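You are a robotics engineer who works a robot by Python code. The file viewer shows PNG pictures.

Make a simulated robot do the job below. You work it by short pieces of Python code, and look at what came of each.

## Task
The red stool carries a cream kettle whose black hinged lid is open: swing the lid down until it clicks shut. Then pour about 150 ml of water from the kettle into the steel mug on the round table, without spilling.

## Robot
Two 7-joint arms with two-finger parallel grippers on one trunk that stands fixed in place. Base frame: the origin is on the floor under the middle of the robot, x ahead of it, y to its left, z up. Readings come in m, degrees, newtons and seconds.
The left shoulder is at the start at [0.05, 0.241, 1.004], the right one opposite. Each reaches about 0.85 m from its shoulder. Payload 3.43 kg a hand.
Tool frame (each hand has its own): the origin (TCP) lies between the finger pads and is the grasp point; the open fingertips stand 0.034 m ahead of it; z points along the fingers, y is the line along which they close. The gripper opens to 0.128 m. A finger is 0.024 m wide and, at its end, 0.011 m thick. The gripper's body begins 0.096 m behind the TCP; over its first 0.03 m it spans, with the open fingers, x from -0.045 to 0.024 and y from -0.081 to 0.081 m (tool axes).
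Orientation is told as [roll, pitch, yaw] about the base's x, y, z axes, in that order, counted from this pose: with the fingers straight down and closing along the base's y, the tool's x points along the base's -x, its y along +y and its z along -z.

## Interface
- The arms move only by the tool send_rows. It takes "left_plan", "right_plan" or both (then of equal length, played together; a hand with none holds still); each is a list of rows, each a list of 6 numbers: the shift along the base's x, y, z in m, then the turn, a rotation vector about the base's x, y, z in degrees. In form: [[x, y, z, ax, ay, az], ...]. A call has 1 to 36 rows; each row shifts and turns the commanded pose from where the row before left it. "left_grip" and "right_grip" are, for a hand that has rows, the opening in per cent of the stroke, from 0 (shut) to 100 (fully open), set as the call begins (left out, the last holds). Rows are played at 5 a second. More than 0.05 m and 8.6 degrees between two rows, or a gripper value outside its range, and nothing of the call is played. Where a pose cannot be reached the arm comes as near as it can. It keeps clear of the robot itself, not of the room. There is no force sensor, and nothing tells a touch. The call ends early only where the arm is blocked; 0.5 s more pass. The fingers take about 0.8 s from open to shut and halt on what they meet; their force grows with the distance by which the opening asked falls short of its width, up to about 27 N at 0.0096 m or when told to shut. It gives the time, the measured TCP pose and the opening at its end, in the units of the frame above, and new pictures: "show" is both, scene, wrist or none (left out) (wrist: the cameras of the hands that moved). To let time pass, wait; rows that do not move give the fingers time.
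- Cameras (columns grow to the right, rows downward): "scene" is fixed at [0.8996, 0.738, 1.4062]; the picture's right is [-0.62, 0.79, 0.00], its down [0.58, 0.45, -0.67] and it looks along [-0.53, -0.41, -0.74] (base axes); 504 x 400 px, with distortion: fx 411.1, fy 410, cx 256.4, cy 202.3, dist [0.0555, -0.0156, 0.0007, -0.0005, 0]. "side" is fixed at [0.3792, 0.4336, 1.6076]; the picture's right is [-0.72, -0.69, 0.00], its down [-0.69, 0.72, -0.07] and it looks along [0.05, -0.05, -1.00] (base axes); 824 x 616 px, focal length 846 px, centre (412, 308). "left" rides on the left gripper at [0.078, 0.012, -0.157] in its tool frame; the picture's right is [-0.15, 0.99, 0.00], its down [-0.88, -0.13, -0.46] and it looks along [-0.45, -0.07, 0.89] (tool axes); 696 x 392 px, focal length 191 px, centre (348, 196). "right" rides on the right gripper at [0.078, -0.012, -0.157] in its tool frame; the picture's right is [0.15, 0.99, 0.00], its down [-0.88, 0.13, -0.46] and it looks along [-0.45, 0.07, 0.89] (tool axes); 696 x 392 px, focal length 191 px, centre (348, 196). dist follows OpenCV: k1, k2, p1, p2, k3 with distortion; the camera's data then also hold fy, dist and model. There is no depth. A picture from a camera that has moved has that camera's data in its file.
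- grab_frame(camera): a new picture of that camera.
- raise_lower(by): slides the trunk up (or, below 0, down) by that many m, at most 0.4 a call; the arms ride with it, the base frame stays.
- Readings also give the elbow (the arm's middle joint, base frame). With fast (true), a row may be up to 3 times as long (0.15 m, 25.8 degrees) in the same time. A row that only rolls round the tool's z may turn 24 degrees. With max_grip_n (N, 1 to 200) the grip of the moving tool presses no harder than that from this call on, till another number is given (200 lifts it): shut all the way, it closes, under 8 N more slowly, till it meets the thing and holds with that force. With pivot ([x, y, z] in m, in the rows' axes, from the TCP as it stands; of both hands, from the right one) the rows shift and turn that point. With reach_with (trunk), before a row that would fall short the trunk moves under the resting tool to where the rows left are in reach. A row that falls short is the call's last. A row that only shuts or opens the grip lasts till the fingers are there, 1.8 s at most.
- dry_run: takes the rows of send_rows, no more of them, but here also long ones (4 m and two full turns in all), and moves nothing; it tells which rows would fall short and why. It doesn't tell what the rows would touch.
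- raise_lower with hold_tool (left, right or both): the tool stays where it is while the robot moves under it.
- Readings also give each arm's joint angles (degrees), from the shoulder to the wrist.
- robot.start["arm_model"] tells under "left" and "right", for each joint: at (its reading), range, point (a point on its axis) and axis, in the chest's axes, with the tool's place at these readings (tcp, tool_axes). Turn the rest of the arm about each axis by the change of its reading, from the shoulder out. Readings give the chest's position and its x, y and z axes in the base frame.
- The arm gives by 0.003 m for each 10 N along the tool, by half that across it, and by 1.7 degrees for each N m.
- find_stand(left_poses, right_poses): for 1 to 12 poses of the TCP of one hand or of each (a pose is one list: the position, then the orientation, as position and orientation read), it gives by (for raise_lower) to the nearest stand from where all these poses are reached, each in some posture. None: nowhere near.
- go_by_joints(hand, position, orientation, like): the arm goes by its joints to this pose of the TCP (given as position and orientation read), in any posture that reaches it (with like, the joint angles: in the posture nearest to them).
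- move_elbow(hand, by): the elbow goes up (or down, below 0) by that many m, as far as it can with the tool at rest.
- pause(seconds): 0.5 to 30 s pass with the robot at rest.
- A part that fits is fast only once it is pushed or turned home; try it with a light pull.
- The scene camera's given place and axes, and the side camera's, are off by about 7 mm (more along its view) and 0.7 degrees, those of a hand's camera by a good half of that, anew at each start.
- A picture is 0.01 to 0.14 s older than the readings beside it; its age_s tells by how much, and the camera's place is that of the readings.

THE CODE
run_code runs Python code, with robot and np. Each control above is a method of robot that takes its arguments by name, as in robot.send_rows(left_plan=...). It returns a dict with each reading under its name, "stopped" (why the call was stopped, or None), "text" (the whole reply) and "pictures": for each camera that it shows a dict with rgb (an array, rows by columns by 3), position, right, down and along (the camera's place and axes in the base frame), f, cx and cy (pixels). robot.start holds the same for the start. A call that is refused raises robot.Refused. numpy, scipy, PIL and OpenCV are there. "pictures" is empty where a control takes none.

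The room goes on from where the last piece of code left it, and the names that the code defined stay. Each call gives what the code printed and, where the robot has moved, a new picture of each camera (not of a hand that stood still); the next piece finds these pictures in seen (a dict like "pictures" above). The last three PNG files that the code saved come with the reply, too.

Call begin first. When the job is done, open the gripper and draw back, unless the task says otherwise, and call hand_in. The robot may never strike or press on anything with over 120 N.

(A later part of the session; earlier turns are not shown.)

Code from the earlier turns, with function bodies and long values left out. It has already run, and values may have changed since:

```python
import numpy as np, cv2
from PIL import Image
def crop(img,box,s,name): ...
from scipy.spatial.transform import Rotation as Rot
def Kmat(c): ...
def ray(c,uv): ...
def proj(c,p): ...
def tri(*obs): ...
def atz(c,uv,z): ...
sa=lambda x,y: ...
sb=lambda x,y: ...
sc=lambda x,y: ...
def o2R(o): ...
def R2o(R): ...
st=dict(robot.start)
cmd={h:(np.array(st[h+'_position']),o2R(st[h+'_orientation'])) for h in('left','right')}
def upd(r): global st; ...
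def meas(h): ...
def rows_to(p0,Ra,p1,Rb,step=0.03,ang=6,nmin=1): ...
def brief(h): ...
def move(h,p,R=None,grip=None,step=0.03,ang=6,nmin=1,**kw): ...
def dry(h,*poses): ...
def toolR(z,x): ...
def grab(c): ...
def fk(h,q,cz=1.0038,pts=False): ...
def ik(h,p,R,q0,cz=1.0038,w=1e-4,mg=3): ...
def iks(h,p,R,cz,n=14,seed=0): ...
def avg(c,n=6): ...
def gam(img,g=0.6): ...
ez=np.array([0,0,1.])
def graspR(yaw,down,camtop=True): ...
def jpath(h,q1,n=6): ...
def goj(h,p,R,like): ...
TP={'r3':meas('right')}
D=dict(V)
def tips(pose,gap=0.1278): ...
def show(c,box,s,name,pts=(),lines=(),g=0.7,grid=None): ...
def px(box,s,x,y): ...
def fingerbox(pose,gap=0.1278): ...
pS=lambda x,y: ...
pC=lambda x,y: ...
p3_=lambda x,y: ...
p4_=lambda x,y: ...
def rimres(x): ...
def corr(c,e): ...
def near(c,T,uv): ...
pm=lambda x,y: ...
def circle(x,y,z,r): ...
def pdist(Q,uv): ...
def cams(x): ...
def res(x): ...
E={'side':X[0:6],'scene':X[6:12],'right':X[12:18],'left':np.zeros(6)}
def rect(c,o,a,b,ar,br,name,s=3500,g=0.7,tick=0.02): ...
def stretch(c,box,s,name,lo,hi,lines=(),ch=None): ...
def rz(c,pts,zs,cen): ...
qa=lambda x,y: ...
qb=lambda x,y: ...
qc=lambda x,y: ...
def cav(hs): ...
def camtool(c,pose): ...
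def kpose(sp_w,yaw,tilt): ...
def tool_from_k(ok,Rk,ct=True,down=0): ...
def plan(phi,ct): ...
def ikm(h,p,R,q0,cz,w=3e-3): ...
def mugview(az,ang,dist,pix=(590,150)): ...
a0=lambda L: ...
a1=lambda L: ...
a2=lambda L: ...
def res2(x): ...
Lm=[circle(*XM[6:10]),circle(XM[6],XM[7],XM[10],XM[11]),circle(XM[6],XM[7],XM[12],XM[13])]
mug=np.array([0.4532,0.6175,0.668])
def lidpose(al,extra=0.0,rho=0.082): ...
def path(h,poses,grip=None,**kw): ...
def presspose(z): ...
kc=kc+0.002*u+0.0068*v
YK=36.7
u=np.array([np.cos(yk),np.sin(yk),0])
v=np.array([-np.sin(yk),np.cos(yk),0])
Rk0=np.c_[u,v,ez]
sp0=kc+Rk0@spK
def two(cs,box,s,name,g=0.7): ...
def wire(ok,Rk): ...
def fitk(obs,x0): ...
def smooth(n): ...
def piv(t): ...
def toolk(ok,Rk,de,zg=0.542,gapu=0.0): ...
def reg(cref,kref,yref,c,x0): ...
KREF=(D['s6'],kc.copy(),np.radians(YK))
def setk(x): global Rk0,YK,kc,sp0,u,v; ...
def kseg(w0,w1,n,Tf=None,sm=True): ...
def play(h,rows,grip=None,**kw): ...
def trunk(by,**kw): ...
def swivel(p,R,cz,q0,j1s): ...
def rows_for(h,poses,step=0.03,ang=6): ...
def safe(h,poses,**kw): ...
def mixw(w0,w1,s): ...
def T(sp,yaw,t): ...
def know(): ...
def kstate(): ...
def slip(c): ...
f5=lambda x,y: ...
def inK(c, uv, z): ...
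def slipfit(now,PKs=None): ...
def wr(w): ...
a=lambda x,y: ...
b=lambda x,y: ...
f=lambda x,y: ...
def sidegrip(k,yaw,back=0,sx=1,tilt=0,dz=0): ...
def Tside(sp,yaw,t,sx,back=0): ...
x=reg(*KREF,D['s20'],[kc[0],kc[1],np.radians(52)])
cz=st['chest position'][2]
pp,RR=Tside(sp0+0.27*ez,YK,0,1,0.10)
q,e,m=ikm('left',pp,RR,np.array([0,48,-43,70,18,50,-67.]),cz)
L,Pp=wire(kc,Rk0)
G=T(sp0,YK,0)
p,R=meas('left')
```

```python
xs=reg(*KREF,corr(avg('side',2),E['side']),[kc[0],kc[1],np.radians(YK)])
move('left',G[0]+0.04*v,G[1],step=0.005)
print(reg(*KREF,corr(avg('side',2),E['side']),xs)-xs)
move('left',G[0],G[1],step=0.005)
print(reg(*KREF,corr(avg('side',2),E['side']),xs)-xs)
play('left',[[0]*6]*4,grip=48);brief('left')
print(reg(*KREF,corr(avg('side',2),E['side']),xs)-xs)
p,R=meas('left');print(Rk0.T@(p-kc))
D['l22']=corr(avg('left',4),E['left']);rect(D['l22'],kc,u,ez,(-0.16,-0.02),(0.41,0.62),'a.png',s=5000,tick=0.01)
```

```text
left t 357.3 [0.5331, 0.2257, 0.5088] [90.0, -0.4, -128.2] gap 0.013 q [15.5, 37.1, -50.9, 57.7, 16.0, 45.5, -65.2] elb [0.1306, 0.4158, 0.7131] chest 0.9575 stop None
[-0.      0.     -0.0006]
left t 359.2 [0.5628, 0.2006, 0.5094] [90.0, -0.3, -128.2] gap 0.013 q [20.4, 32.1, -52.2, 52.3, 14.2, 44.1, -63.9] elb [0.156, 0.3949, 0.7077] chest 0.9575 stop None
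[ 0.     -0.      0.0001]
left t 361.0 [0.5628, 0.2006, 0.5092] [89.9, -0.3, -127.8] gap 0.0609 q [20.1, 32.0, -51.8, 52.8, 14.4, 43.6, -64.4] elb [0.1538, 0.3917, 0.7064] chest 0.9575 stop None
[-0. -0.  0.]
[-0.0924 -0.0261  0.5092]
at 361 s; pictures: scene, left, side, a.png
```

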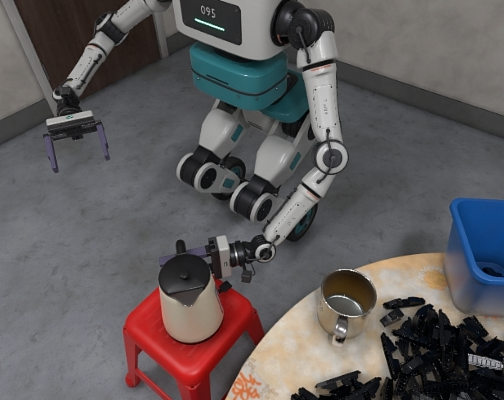

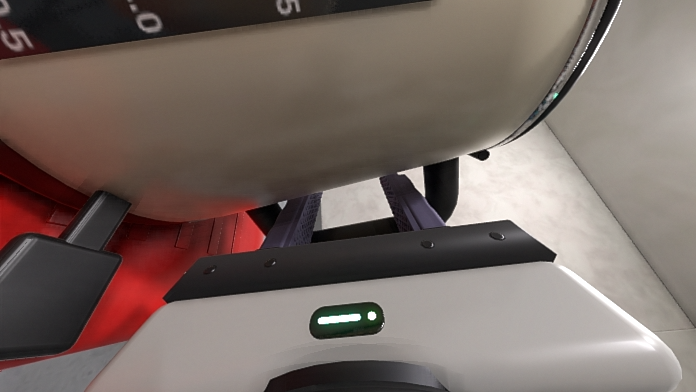

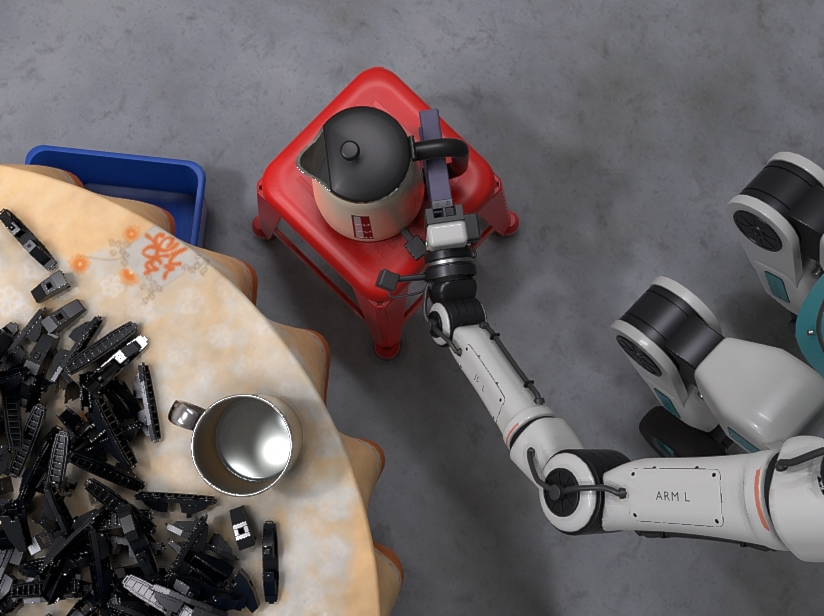

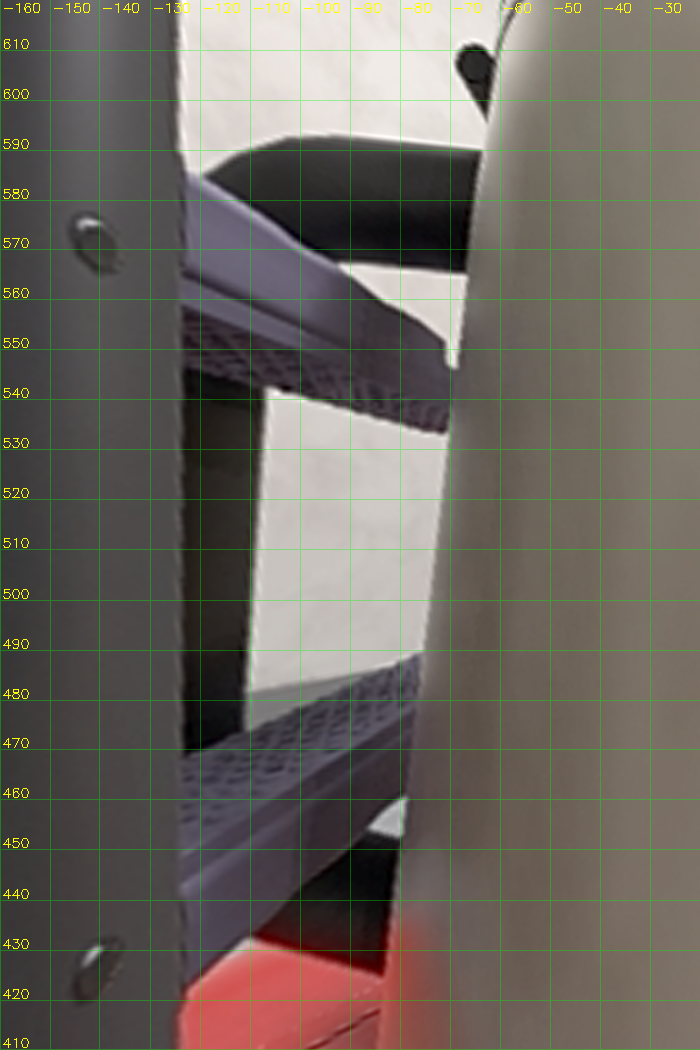

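```python
p,R=cmd['left'];move('left',p+0.002*u+0.0005*ez,Rot.from_rotvec(-2*v,degrees=True).as_matrix()@R,nmin=4)
for g_ in(56,60,64,68,74,100):
    play('left',[[0]*6]*3,grip=g_);p,R=meas('left')
    print(g_,st['left_finger_gap'],(p-cmd['left'][0])*1000,(reg(*KREF,corr(avg('side',1),E['side']),xs)-xs)*[1000,1000,57.3])
upd(robot.pause(seconds=0.5));TP['grasp4']=meas('left');CMDG4=cmd['left'];CZG=st['chest position'][2]
xg=reg(*KREF,corr(avg('side',2),E['side']),xs);XG4=np.array([kc[0],kc[1],np.radians(YK)])+xg-xs
D['h4']=corr(avg('left',4),E['left']);LS=[D['h4']];RS=[corr(avg('right',2),E['right'])]
for k in range(2):
    play('left',[[0,0,0.0015,0,0,0]]*8);upd(robot.pause(seconds=0.7));p,R=meas('left')
    print(k,(p-cmd['left'][0])*1000,Rk0.T@Rot.from_matrix(R@cmd['left'][1].T).as_rotvec(degrees=True),st['left_finger_gap'])
    LS.append(corr(avg('left',3),E['left']));RS.append(corr(avg('right',2),E['right']))
Image.fromarray(np.vstack([gam(c['rgb'][:300],0.6) for c in LS])).resize((1044,1350),Image.BICUBIC).save('a.png');two(RS,(240,60,340,180),4.5,'b.png')
```

```text
left t 362.0 [0.5654, 0.2036, 0.5105] [90.0, 1.6, -127.8] gap 0.0609 q [20.2, 32.0, -51.5, 52.4, 13.9, 43.8, -65.7] elb [0.1547, 0.3906, 0.7091] chest 0.9575 stop None
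56 0.0712 [-0.3179 -0.7419  0.1   ] [ 0.0022 -0.0024  0.0091]
60 0.0759 [-0.3179 -0.9419  0.2   ] [ 0.006   0.0185 -0.0551]
64 0.0763 [-0.3179 -0.9419  0.2   ] [ 0.0082  0.0219 -0.1684]
68 0.0765 [-0.3179 -0.9419  0.2   ] [ 0.0163  0.0246 -0.0414]
74 0.0765 [-0.3179 -0.8419  0.2   ] [-0.0055  0.0272 -0.1165]
100 0.0766 [-0.2179 -0.8419  0.2   ] [-0.0008  0.0089 -0.0404]
0 [-0.6179 -0.7419 -2.9   ] [-0.304   2.2995  0.1955] 0.0768
1 [-0.9179  0.3581 -3.3   ] [-0.3033  1.8995  0.1945] 0.0768
at 407 s; pictures: scene, left, side, a.png, b.png
```

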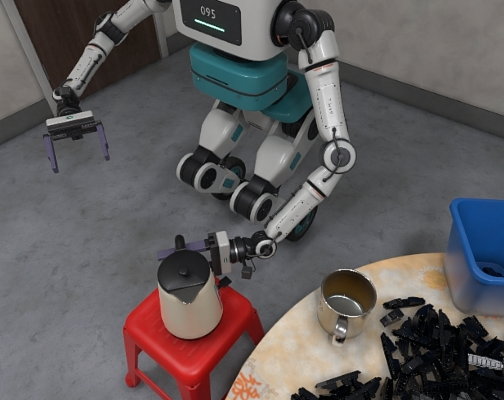

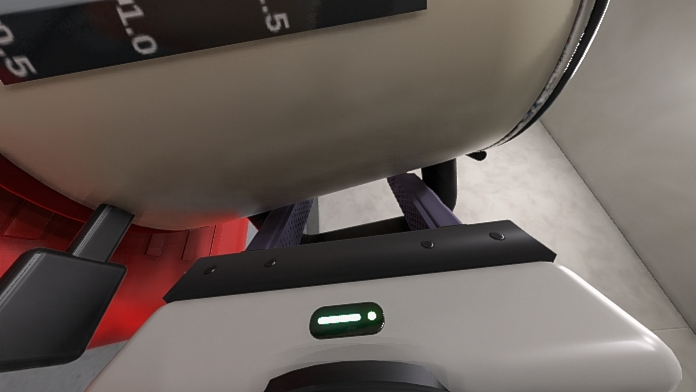

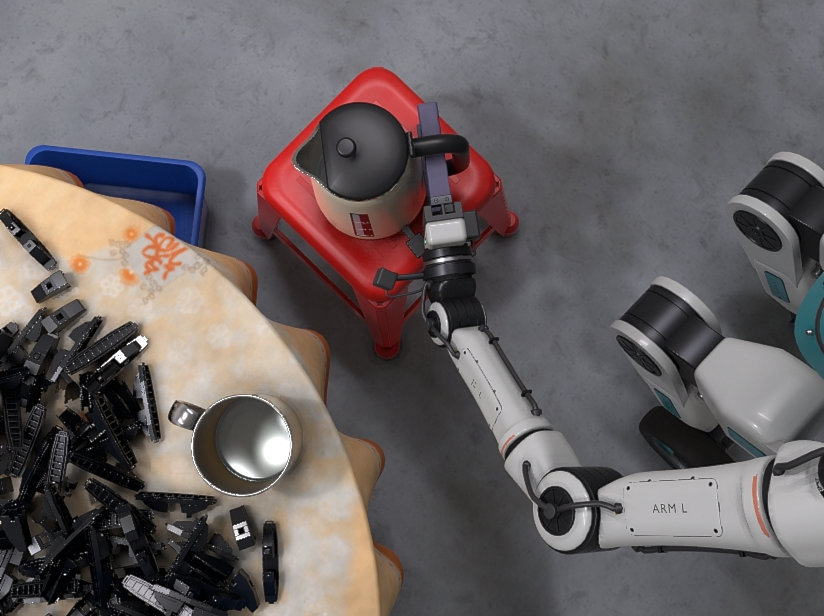

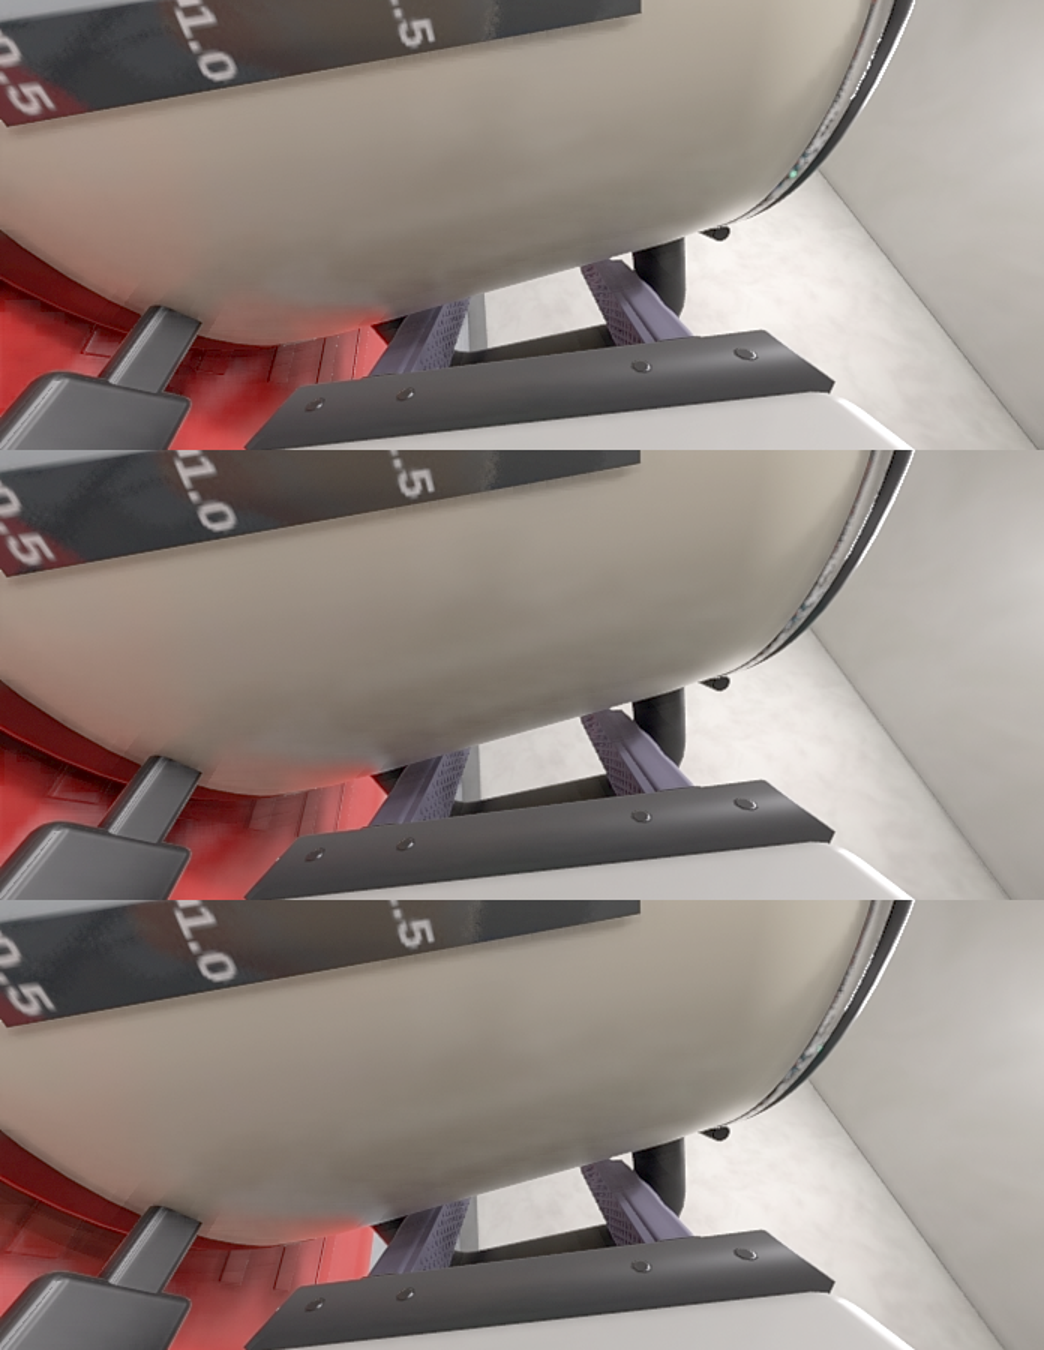

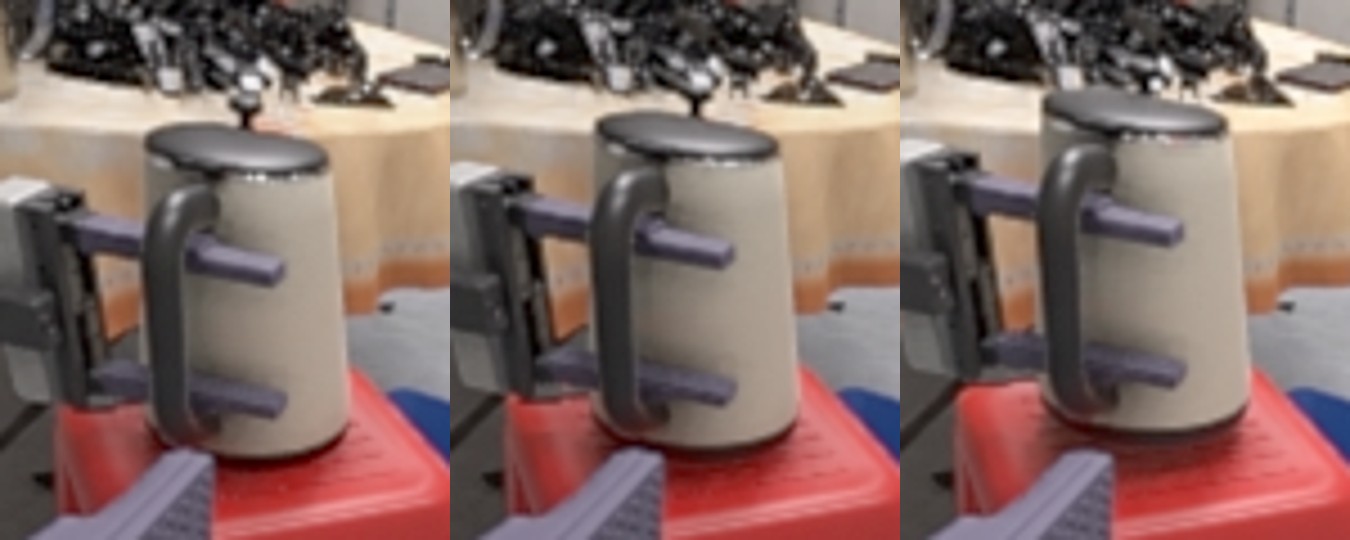

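```python
setk(XG4);pg,Rg=TP['grasp4'];gp=Rk0.T@(pg-kc);gR=Rk0.T@Rg;print(gp)
def slip(c):
    out=[]
    for (x0,y0,x1,y1) in((122,12,162,58),(8,30,42,80),(262,14,294,38)):
        hp=lambda im:(lambda g:g-cv2.GaussianBlur(g,(0,0),4))(np.log(cv2.cvtColor(im,cv2.COLOR_RGB2GRAY).astype(np.float32)+20))
        a=hp(D['h4']['rgb']);b=np.pad(hp(c['rgb']),30)
        r=cv2.matchTemplate(b[y0:y1+60,x0:x1+60],a[y0:y1,x0:x1],cv2.TM_CCOEFF_NORMED);j,i=np.unravel_index(r[1:-1,1:-1].argmax(),(59,59));j+=1;i+=1
        f=lambda m,c_,p:(m-p)/(2*(m-2*c_+p))
        out.append([i-30+f(*r[j,i-1:i+2]),j-30+f(*r[j-1:j+2,i]),r.max()])
    return np.round(out,2).tolist()
def status():
    s_,t_,y_,r_=kstate();print('lip',s_,'tilt %.2f yaw %.1f side %.2f'%(t_,y_,r_),'gap',st['left_finger_gap'],'slip',slip(grab('left')))
safe('right',[(np.array([0.45,-0.28,0.62]),graspR(45,20))])
CL=cmd['left'];c0z=st['chest position'][2]
r=upd(robot.raise_lower(by=0.19));brief('left');cmd['right']=meas('right');cmd['left']=(CL[0]+ez*(st['chest position'][2]-c0z),CL[1]);status()
p,R=cmd['left'];p2,R2=meas('left');print((p2-p)*1000,Rk0.T@Rot.from_matrix(R2@R.T).as_rotvec(degrees=True))
play('left',[[0,0,0.001,0,0,0]]*2);p,R=cmd['left'];p2,R2=meas('left');print((p2-p)*1000,Rk0.T@Rot.from_matrix(R2@R.T).as_rotvec(degrees=True))
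```

```text
[-0.0883 -0.0264  0.5107]
right t 412.5 [0.4519, -0.2806, 0.617] [-0.1, 69.7, -134.9] gap 0.1278 q [-13.0, 68.4, -20.2, 104.2, -23.5, 21.2, -106.9] elb [0.0396, -0.5266, 0.8361] chest 0.9567 stop None
left t 417.7 [0.5656, 0.2033, 0.7208] [90.5, -0.4, -128.1] gap 0.0768 q [19.9, 36.2, -52.6, 60.2, 17.6, 40.2, -65.3] elb [0.1534, 0.4107, 0.9049] chest 1.1451 stop None
lip [0.6482 0.3516 0.8014] tilt 1.96 yaw 66.6 side -0.51 gap 0.0768 slip [[-0.09, 0.58, 0.95], [0.08, 0.67, 0.97], [-0.29, 0.58, 0.95]]
[-0.1179 -1.2419 -2.1   ] [-0.4995  2.4001 -0.107 ]
[-1.3179  0.7581 -3.    ] [-0.4075  2.2987  0.294 ]
at 420 s; pictures: scene, right, left, side
```

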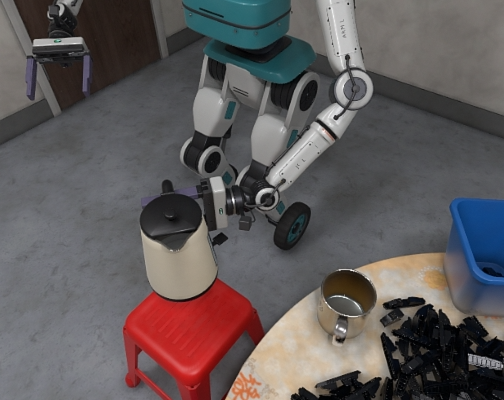

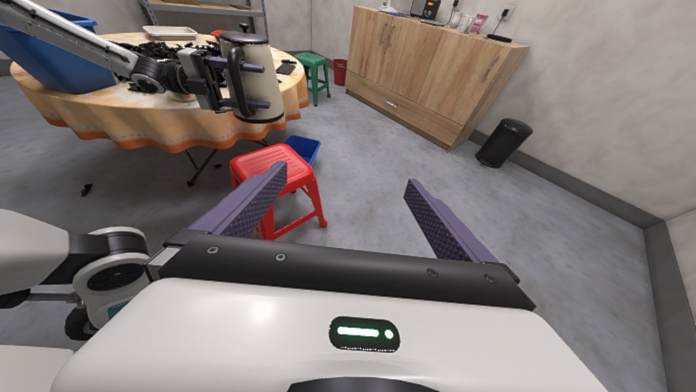

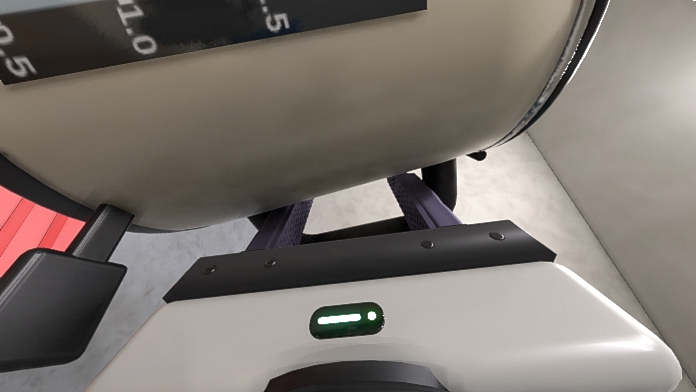

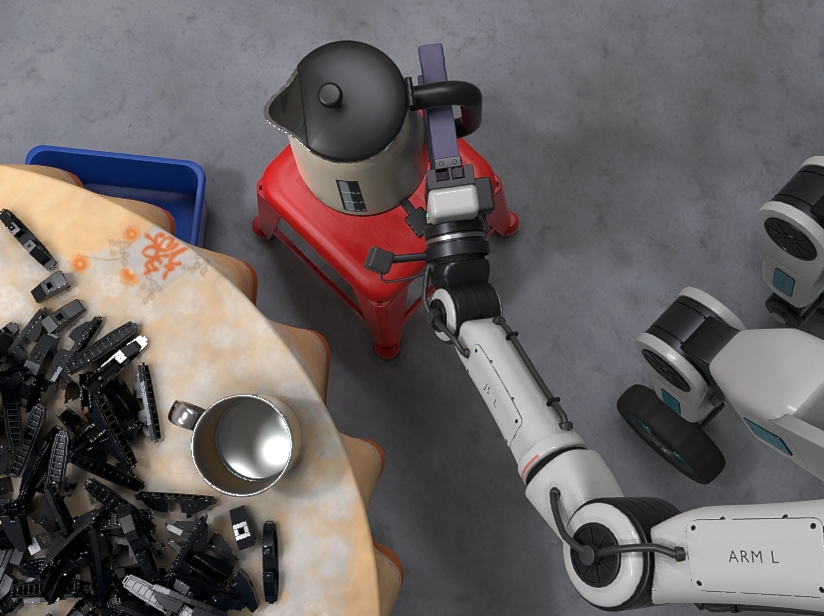

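```python
PHI=90;hh=np.array([np.cos(np.radians(PHI)),np.sin(np.radians(PHI)),0]);spP=mug-0.02*hh+ez*0.026
WA=(sp0+ez*0.215,YK,0);WB=(np.array([0.555,0.485,0.785]),74,14);WC=(mug-0.03*hh+ez*0.072,PHI,42)
safe('left',[T(*WA)])
safe('left',kseg(WA,WB,24));status()
safe('left',kseg(WB,WC,28));upd(robot.pause(seconds=1));status()
D['pc']=corr(avg('scene',4),E['scene']);D['ps']=corr(avg('side',3),E['side']);L,Pp=wire(*know())
show(D['pc'],(225,180,395,350),6,'b.png',lines=L+Lm[:1],pts=Pp+[np.r_[kstate()[0][:2],0.668]])
show(D['ps'],(170,230,470,510),3.5,'a.png',lines=L+Lm[:1],pts=Pp+[np.r_[kstate()[0][:2],0.668]])
```

```text
left t 424.8 [0.5644, 0.2045, 0.7227] [90.4, -0.6, -127.6] gap 0.0768 q [19.1, 36.5, -51.5, 61.7, 17.5, 39.0, -65.2] elb [0.1476, 0.414, 0.9062] chest 1.1451 stop None
left t 431.0 [0.5301, 0.3028, 0.7386] [90.3, -14.2, -105.8] gap 0.0768 q [-3.7, 37.6, -26.6, 79.0, 35.0, 28.7, -75.1] elb [0.0514, 0.4225, 0.8975] chest 1.146 stop None
lip [0.5545 0.4851 0.7769] tilt 15.70 yaw 75.3 side -0.36 gap 0.0768 slip [[-0.11, 0.74, 0.98], [0.08, 0.73, 0.98], [-0.23, 0.76, 0.97]]
left t 439.8 [0.4792, 0.4067, 0.7824] [90.5, -41.6, -90.0] gap 0.0768 q [-23.1, 38.6, -5.8, 94.9, 55.8, 24.5, -67.6] elb [-0.0281, 0.4327, 0.9125] chest 1.1458 stop None
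lip [0.453  0.5858 0.736 ] tilt 43.10 yaw 90.3 side -0.39 gap 0.0768 slip [[-0.1, 0.38, 0.97], [-0.3, 0.35, 0.97], [-0.02, 0.5, 0.95]]
at 442 s; pictures: scene, left, side, b.png, a.png
```

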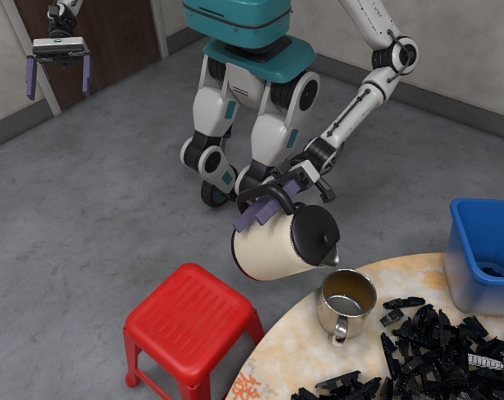

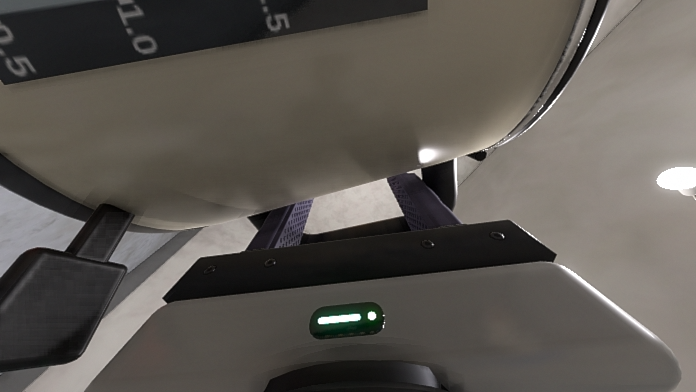

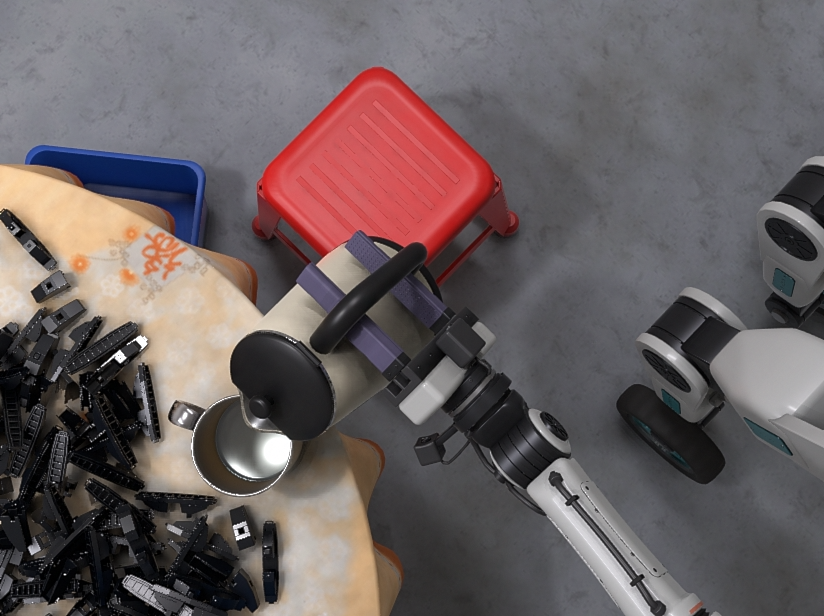

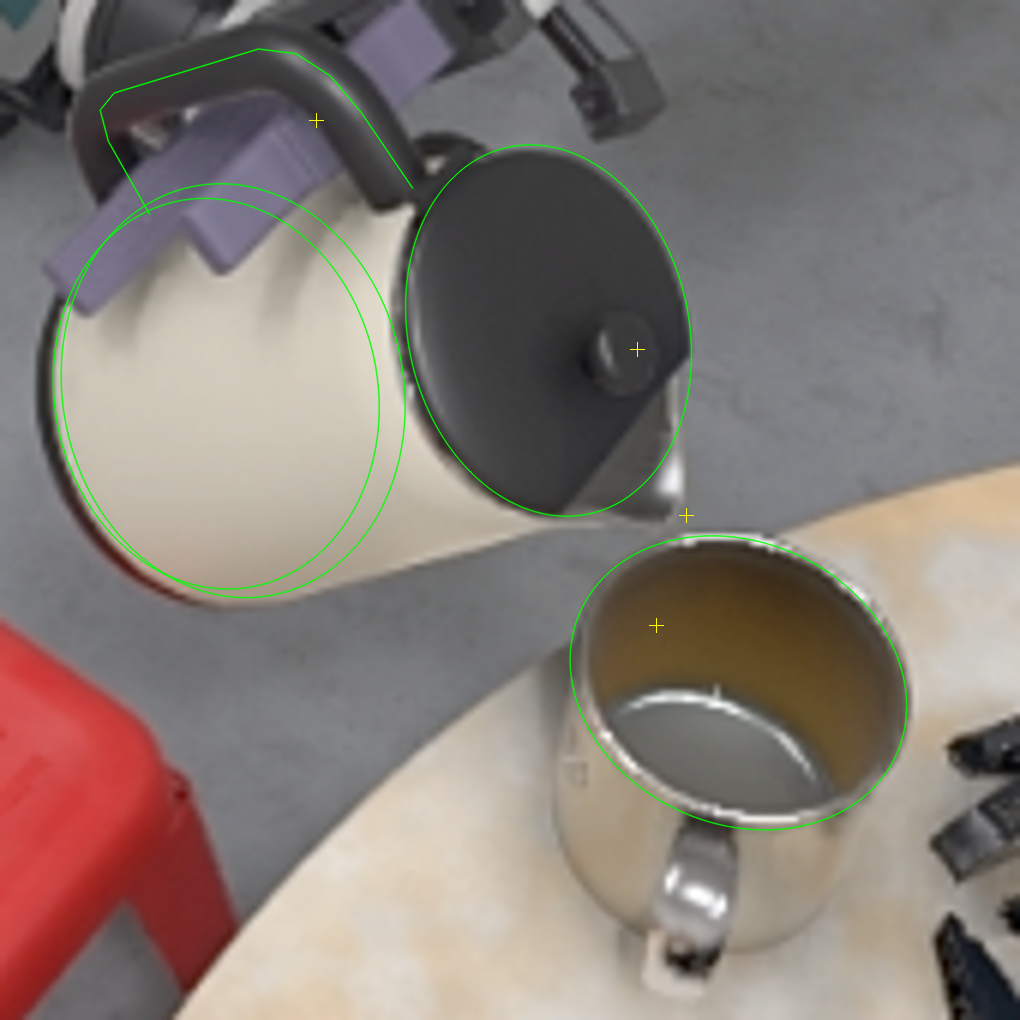

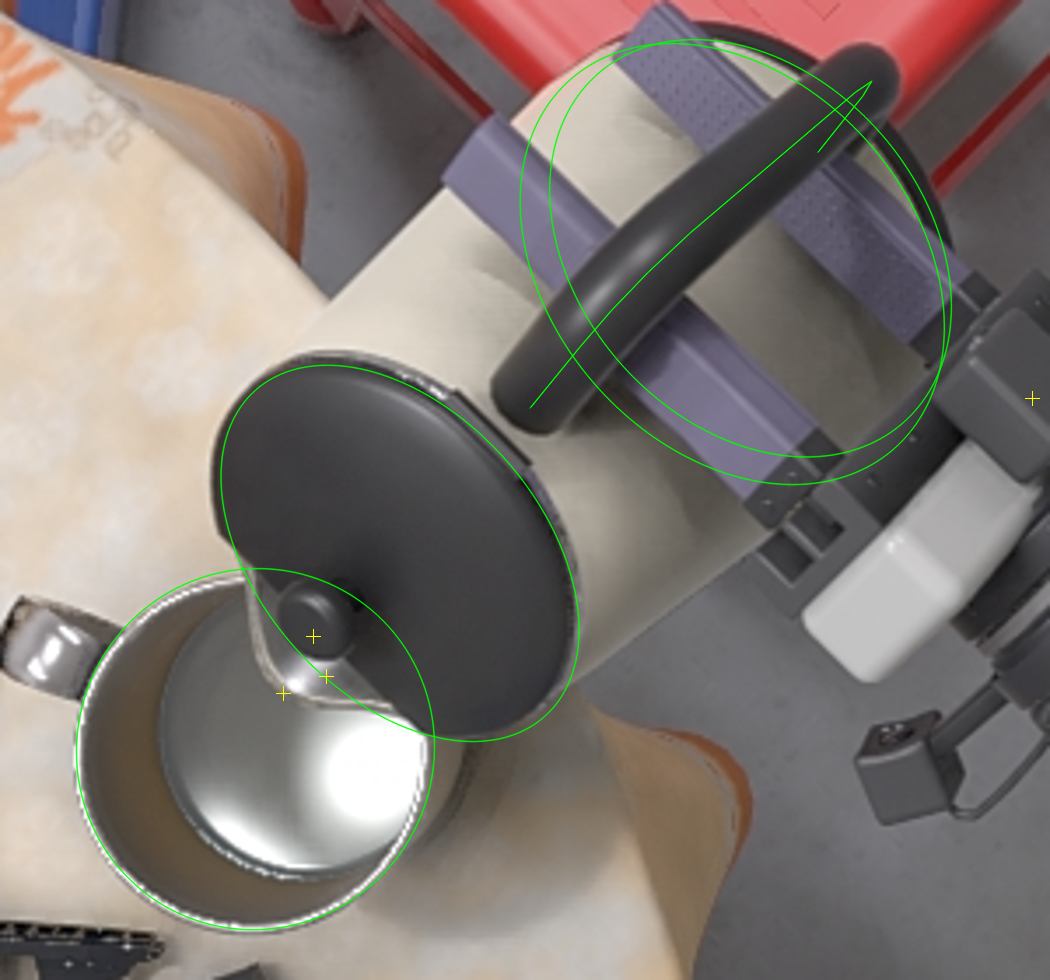

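```python
from scipy.ndimage import map_coordinates
def clearance(w):
    ok,Rk=kpose(*w);q=(circle(mug[0],mug[1],0.670,0.0555)-ok)@Rk
    ang=np.arctan2(q[:,1],q[:,0]);r=np.interp(q[:,2],[0.42,0.47,0.5,0.53,0.56,0.597],[.078,.075,.072,.068,.0645,.06])+0.018*np.clip((q[:,2]-0.52)/0.077,0,1)*np.exp(-(ang/0.4)**2)
    m=q[:,2]<0.597;return round(float((np.hypot(q[:,0],q[:,1])-r)[m].min()),4)
def lipat(t): return mug+np.array([-0.002,-0.014,np.interp(t,[50,56,62,66],[0.05,0.04,0.031,0.028])])
print([(t,clearance((lipat(t),PHI,t))) for t in(50,56,60,64,70)])
ZS=np.arange(0.560,0.610,0.0005)
def wallprof(c,az0,az1,r=0.0518,cen=None):
    cen=mug if cen is None else cen
    A,Z=np.meshgrid(np.radians(np.linspace(az0,az1,60)),ZS);pts=np.c_[cen[0]+r*np.cos(A).ravel(),cen[1]+r*np.sin(A).ravel(),Z.ravel()];q=proj(c,pts)
    return np.stack([map_coordinates(c['rgbf'][...,k] if 'rgbf' in c else c['rgb'][...,k].astype(float),[q[:,1],q[:,0]],order=1).reshape(A.shape).mean(1) for k in range(3)],1)
def avg(c,n=6):
    fs=[grab(c) for i in range(n)];o=dict(fs[0]);o['rgbf']=np.mean([f['rgb'] for f in fs],0);o['rgb']=o['rgbf'].round().astype(np.uint8);return o
def look(n=3): return corr(avg('scene',n),E['scene']),corr(avg('side',n),E['side'])
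def panel(pairs,name):
    rows=[]
    a=np.hstack([np.array(Image.fromarray(gam(c['rgb'],0.7)).crop((312,245,384,325)).resize((360,400),Image.BICUBIC)) for c,s in pairs])
    b=np.hstack([np.array(Image.fromarray(gam(s['rgb'],0.7)).crop((185,385,305,505)).resize((360,360),Image.BICUBIC)) for c,s in pairs])
    Image.fromarray(np.vstack([a,b])).save(name)
TIL=54;safe('left',kseg(WC,(lipat(TIL),PHI,TIL),24));upd(robot.pause(seconds=1.5));status()
PR=[look(6)]
def tiltto(t,rate=0.25,wait=2.0):
    global TIL
    n=max(1,int(round(abs(t-TIL)/rate)));ts=np.linspace(TIL,t,n+1)[1:]
    play('left',rows_for('left',[T(lipat(a),PHI,a) for a in ts]));TIL=t
    if wait:upd(robot.pause(seconds=wait))
tiltto(56);status();PR.append(look(6));panel(PR,'a.png')
```

```text
[(50, 0.0158), (56, 0.0131), (60, 0.0114), (64, 0.0106), (70, 0.0142)]
left t 453.9 [0.4778, 0.4375, 0.7928] [90.1, -53.3, -89.8] gap 0.0768 q [-24.3, 44.2, -5.7, 93.9, 58.6, 26.5, -52.8] elb [-0.0228, 0.4554, 0.934] chest 1.1458 stop None
lip [0.4519 0.6033 0.708 ] tilt 54.50 yaw 90.4 side -0.56 gap 0.0768 slip [[0.18, 0.24, 0.98], [-0.03, 0.06, 0.98], [0.45, 0.55, 0.93]]
lip [0.4527 0.6027 0.704 ] tilt 56.60 yaw 90.0 side -0.31 gap 0.0768 slip [[0.31, 0.25, 0.97], [0.05, -0.0, 0.98], [0.64, 0.79, 0.95]]
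at 464 s; pictures: scene, left, side, a.png
```

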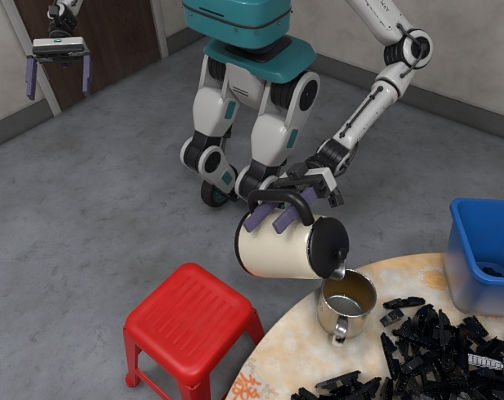

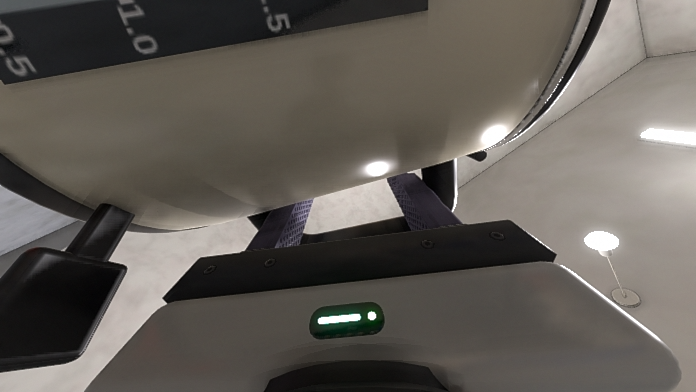

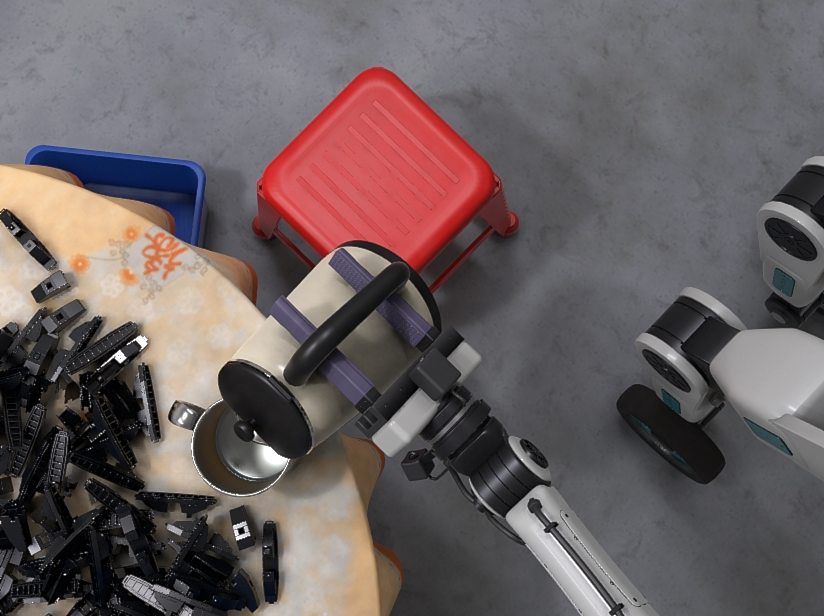

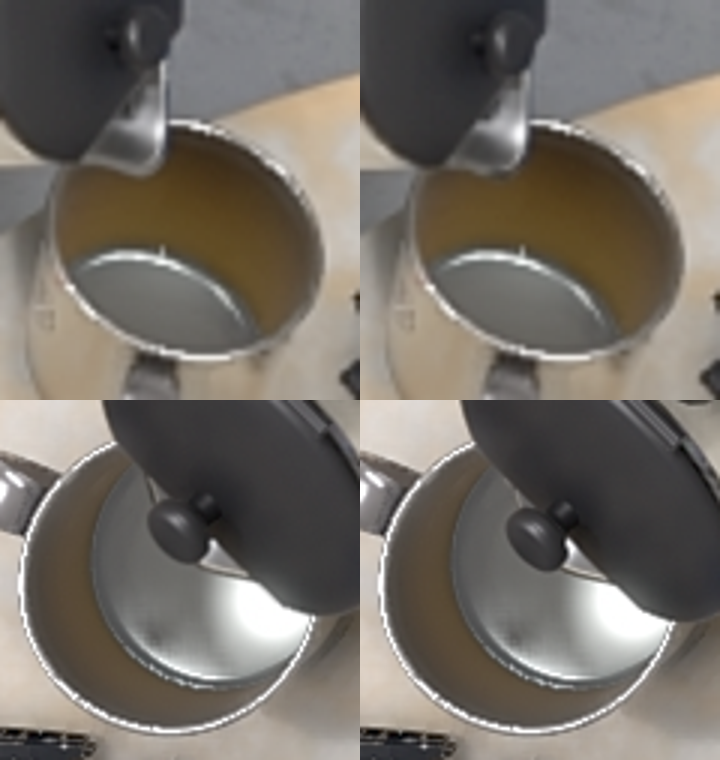

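```python
def lipat(t): return mug+np.array([-0.002,-0.014,np.interp(t,[50,56,62,66],[0.05,0.042,0.035,0.032])])
REF=PR[-1];LOG=[]
def chg(pair,ref):
    a=wallprof(pair[0],165,200)-wallprof(ref[0],165,200);b=wallprof(pair[1],45,95)-wallprof(ref[1],45,95)
    m=(ZS>0.562)&(ZS<0.585);return round(float(np.abs(a[m]).max()),1),round(float(np.abs(b[m]).max()),1)
def step(t,wait=2.0,n=4):
    tiltto(t,wait=0);early=look(1);upd(robot.pause(seconds=wait));pair=look(n);k=kstate()
    LOG.append((t,k[1],early,pair));print(t,'actual %.2f'%k[1],k[0],'chg',chg(pair,LOG[-2][3] if len(LOG)>1 else REF),'time',st['time'],slip(grab('left'))[0]);return chg(pair,LOG[-2][3] if len(LOG)>1 else REF)
for t in(57,58,59,60):
    c_=step(t)
    if max(c_)>9:break
panel([l[3] for l in LOG[-4:]],'a.png')
```

```text
57 actual 57.60 [0.4526 0.603  0.7051] chg (0.5, 0.8) time 470.8 [0.35, 0.29, 0.96]
58 actual 58.30 [0.4511 0.6036 0.7029] chg (30.4, 0.7) time 478.9 [0.56, 0.49, 0.95]
at 482 s; pictures: scene, left, side, a.png
```

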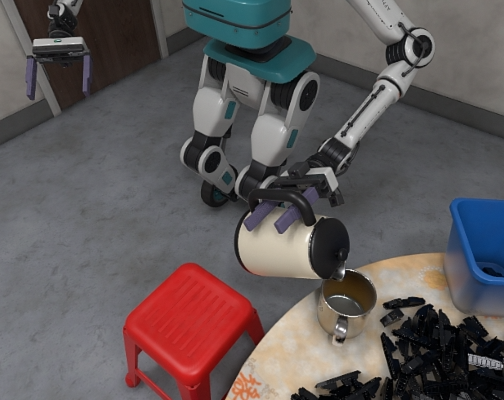

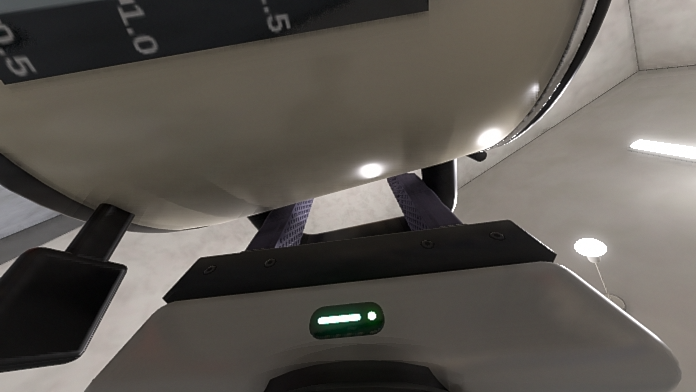

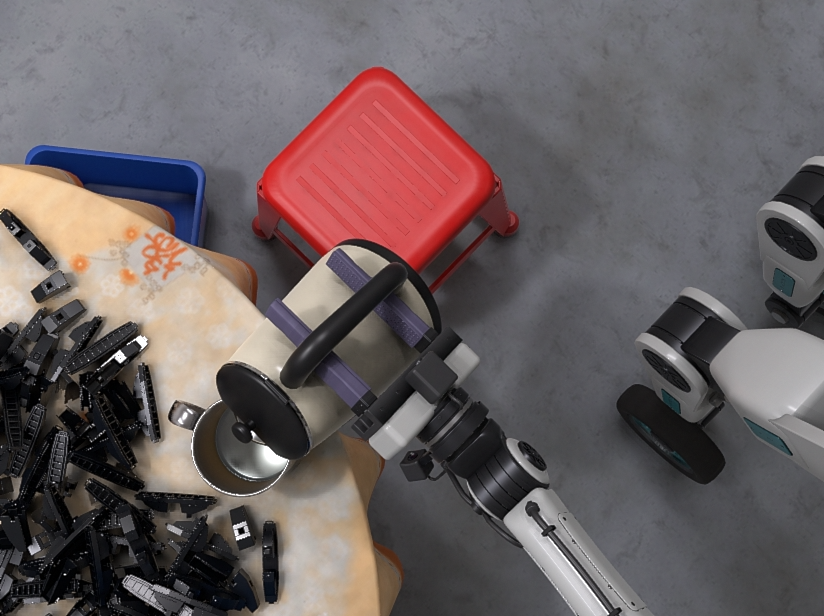

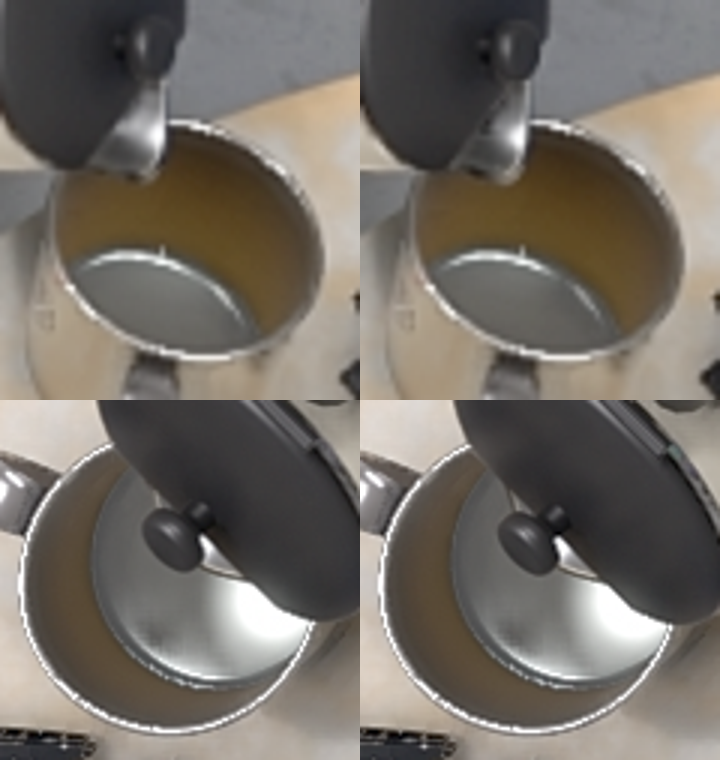

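```python
def floorcol(pair):
    o=[]
    for c,pts in((pair[0],[(-0.03,0.0),(-0.02,0.015),(-0.025,-0.015),(-0.015,0.0)]),(pair[1],[(0.03,0.02),(0.035,0.005),(0.025,0.025)])):
        q=proj(c,np.array([[mug[0]+a,mug[1]+b,0.567] for a,b in pts]))
        o.append(np.array([map_coordinates(cv2.blur(c['rgbf'][...,k],(3,3)),[q[:,1],q[:,0]],order=1).mean() for k in range(3)]).round(1))
    return o
print(floorcol(REF),floorcol(LOG[-1][3]))
for t in(59,60,61):
    c_=step(t);f=floorcol(LOG[-1][3]);print(f)
    if c_[1]>4 or abs(f[0]-floorcol(LOG[-2][3])[0]).max()>3:break
panel([l[3] for l in LOG[-4:]],'a.png')
```

```text
[array([73. , 71.6, 67.3]), array([68.3, 66.8, 64.3])] [array([67.8, 66. , 61.5]), array([66.6, 64.9, 62. ])]
59 actual 59.70 [0.4495 0.603  0.7021] chg (30.7, 0.3) time 490.5 [1.03, 0.53, 0.96]
[array([72.9, 71.6, 67.3]), array([62.7, 60.2, 57.7])]
at 493 s; pictures: scene, side, a.png
```

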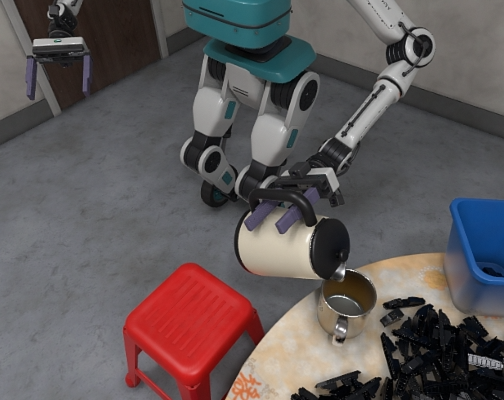

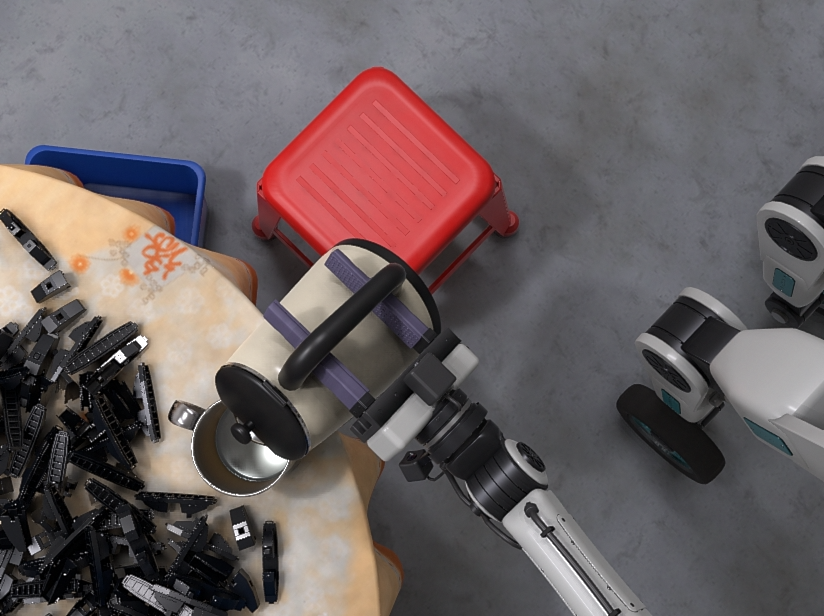

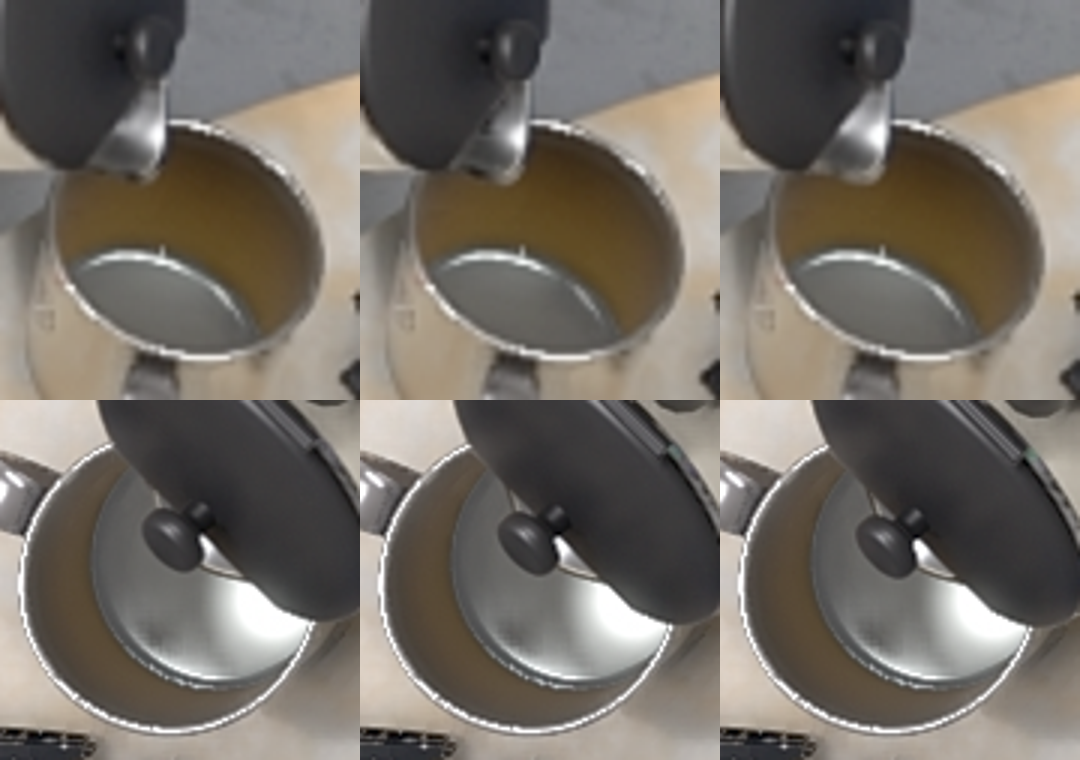

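```python
def wet():
    f=floorcol(LOG[-1][3]);br=f[0][2]-f[0][0];b=wallprof(LOG[-1][3][1],45,95)-wallprof(REF[1],45,95);m=(ZS>0.562)&(ZS<0.585)
    print('   floor',f,'B-R',round(br,1),'side wall',np.abs(b[m]).max().round(1));return br>-4.5 or np.abs(b[m]).max()>5
for t in(60,61,62):
    step(t)
    if wet():break
panel([l[3] for l in LOG[-3:]],'a.png');panel([l[2] for l in LOG[-3:]],'b.png')
```

```text
60 actual 60.30 [0.4497 0.6028 0.7028] chg (0.3, 0.2) time 502.1 [1.09, 0.65, 0.97]
   floor [array([72.7, 71.3, 66.9]), array([61.5, 59.2, 56.8])] B-R -5.8 side wall 1.7
61 actual 61.30 [0.4503 0.6019 0.7009] chg (0.4, 0.3) time 511.9 [1.19, 0.7, 0.98]
   floor [array([72.7, 71.2, 67.1]), array([58. , 55.8, 53.5])] B-R -5.6 side wall 1.8
62 actual 62.20 [0.4497 0.6021 0.7002] chg (0.9, 0.7) time 521.0 [1.3, 0.84, 0.98]
   floor [array([72.6, 71.2, 67.1]), array([44.6, 41.1, 39.3])] B-R -5.5 side wall 2.5
at 524 s; pictures: scene, left, side, a.png, b.png
```

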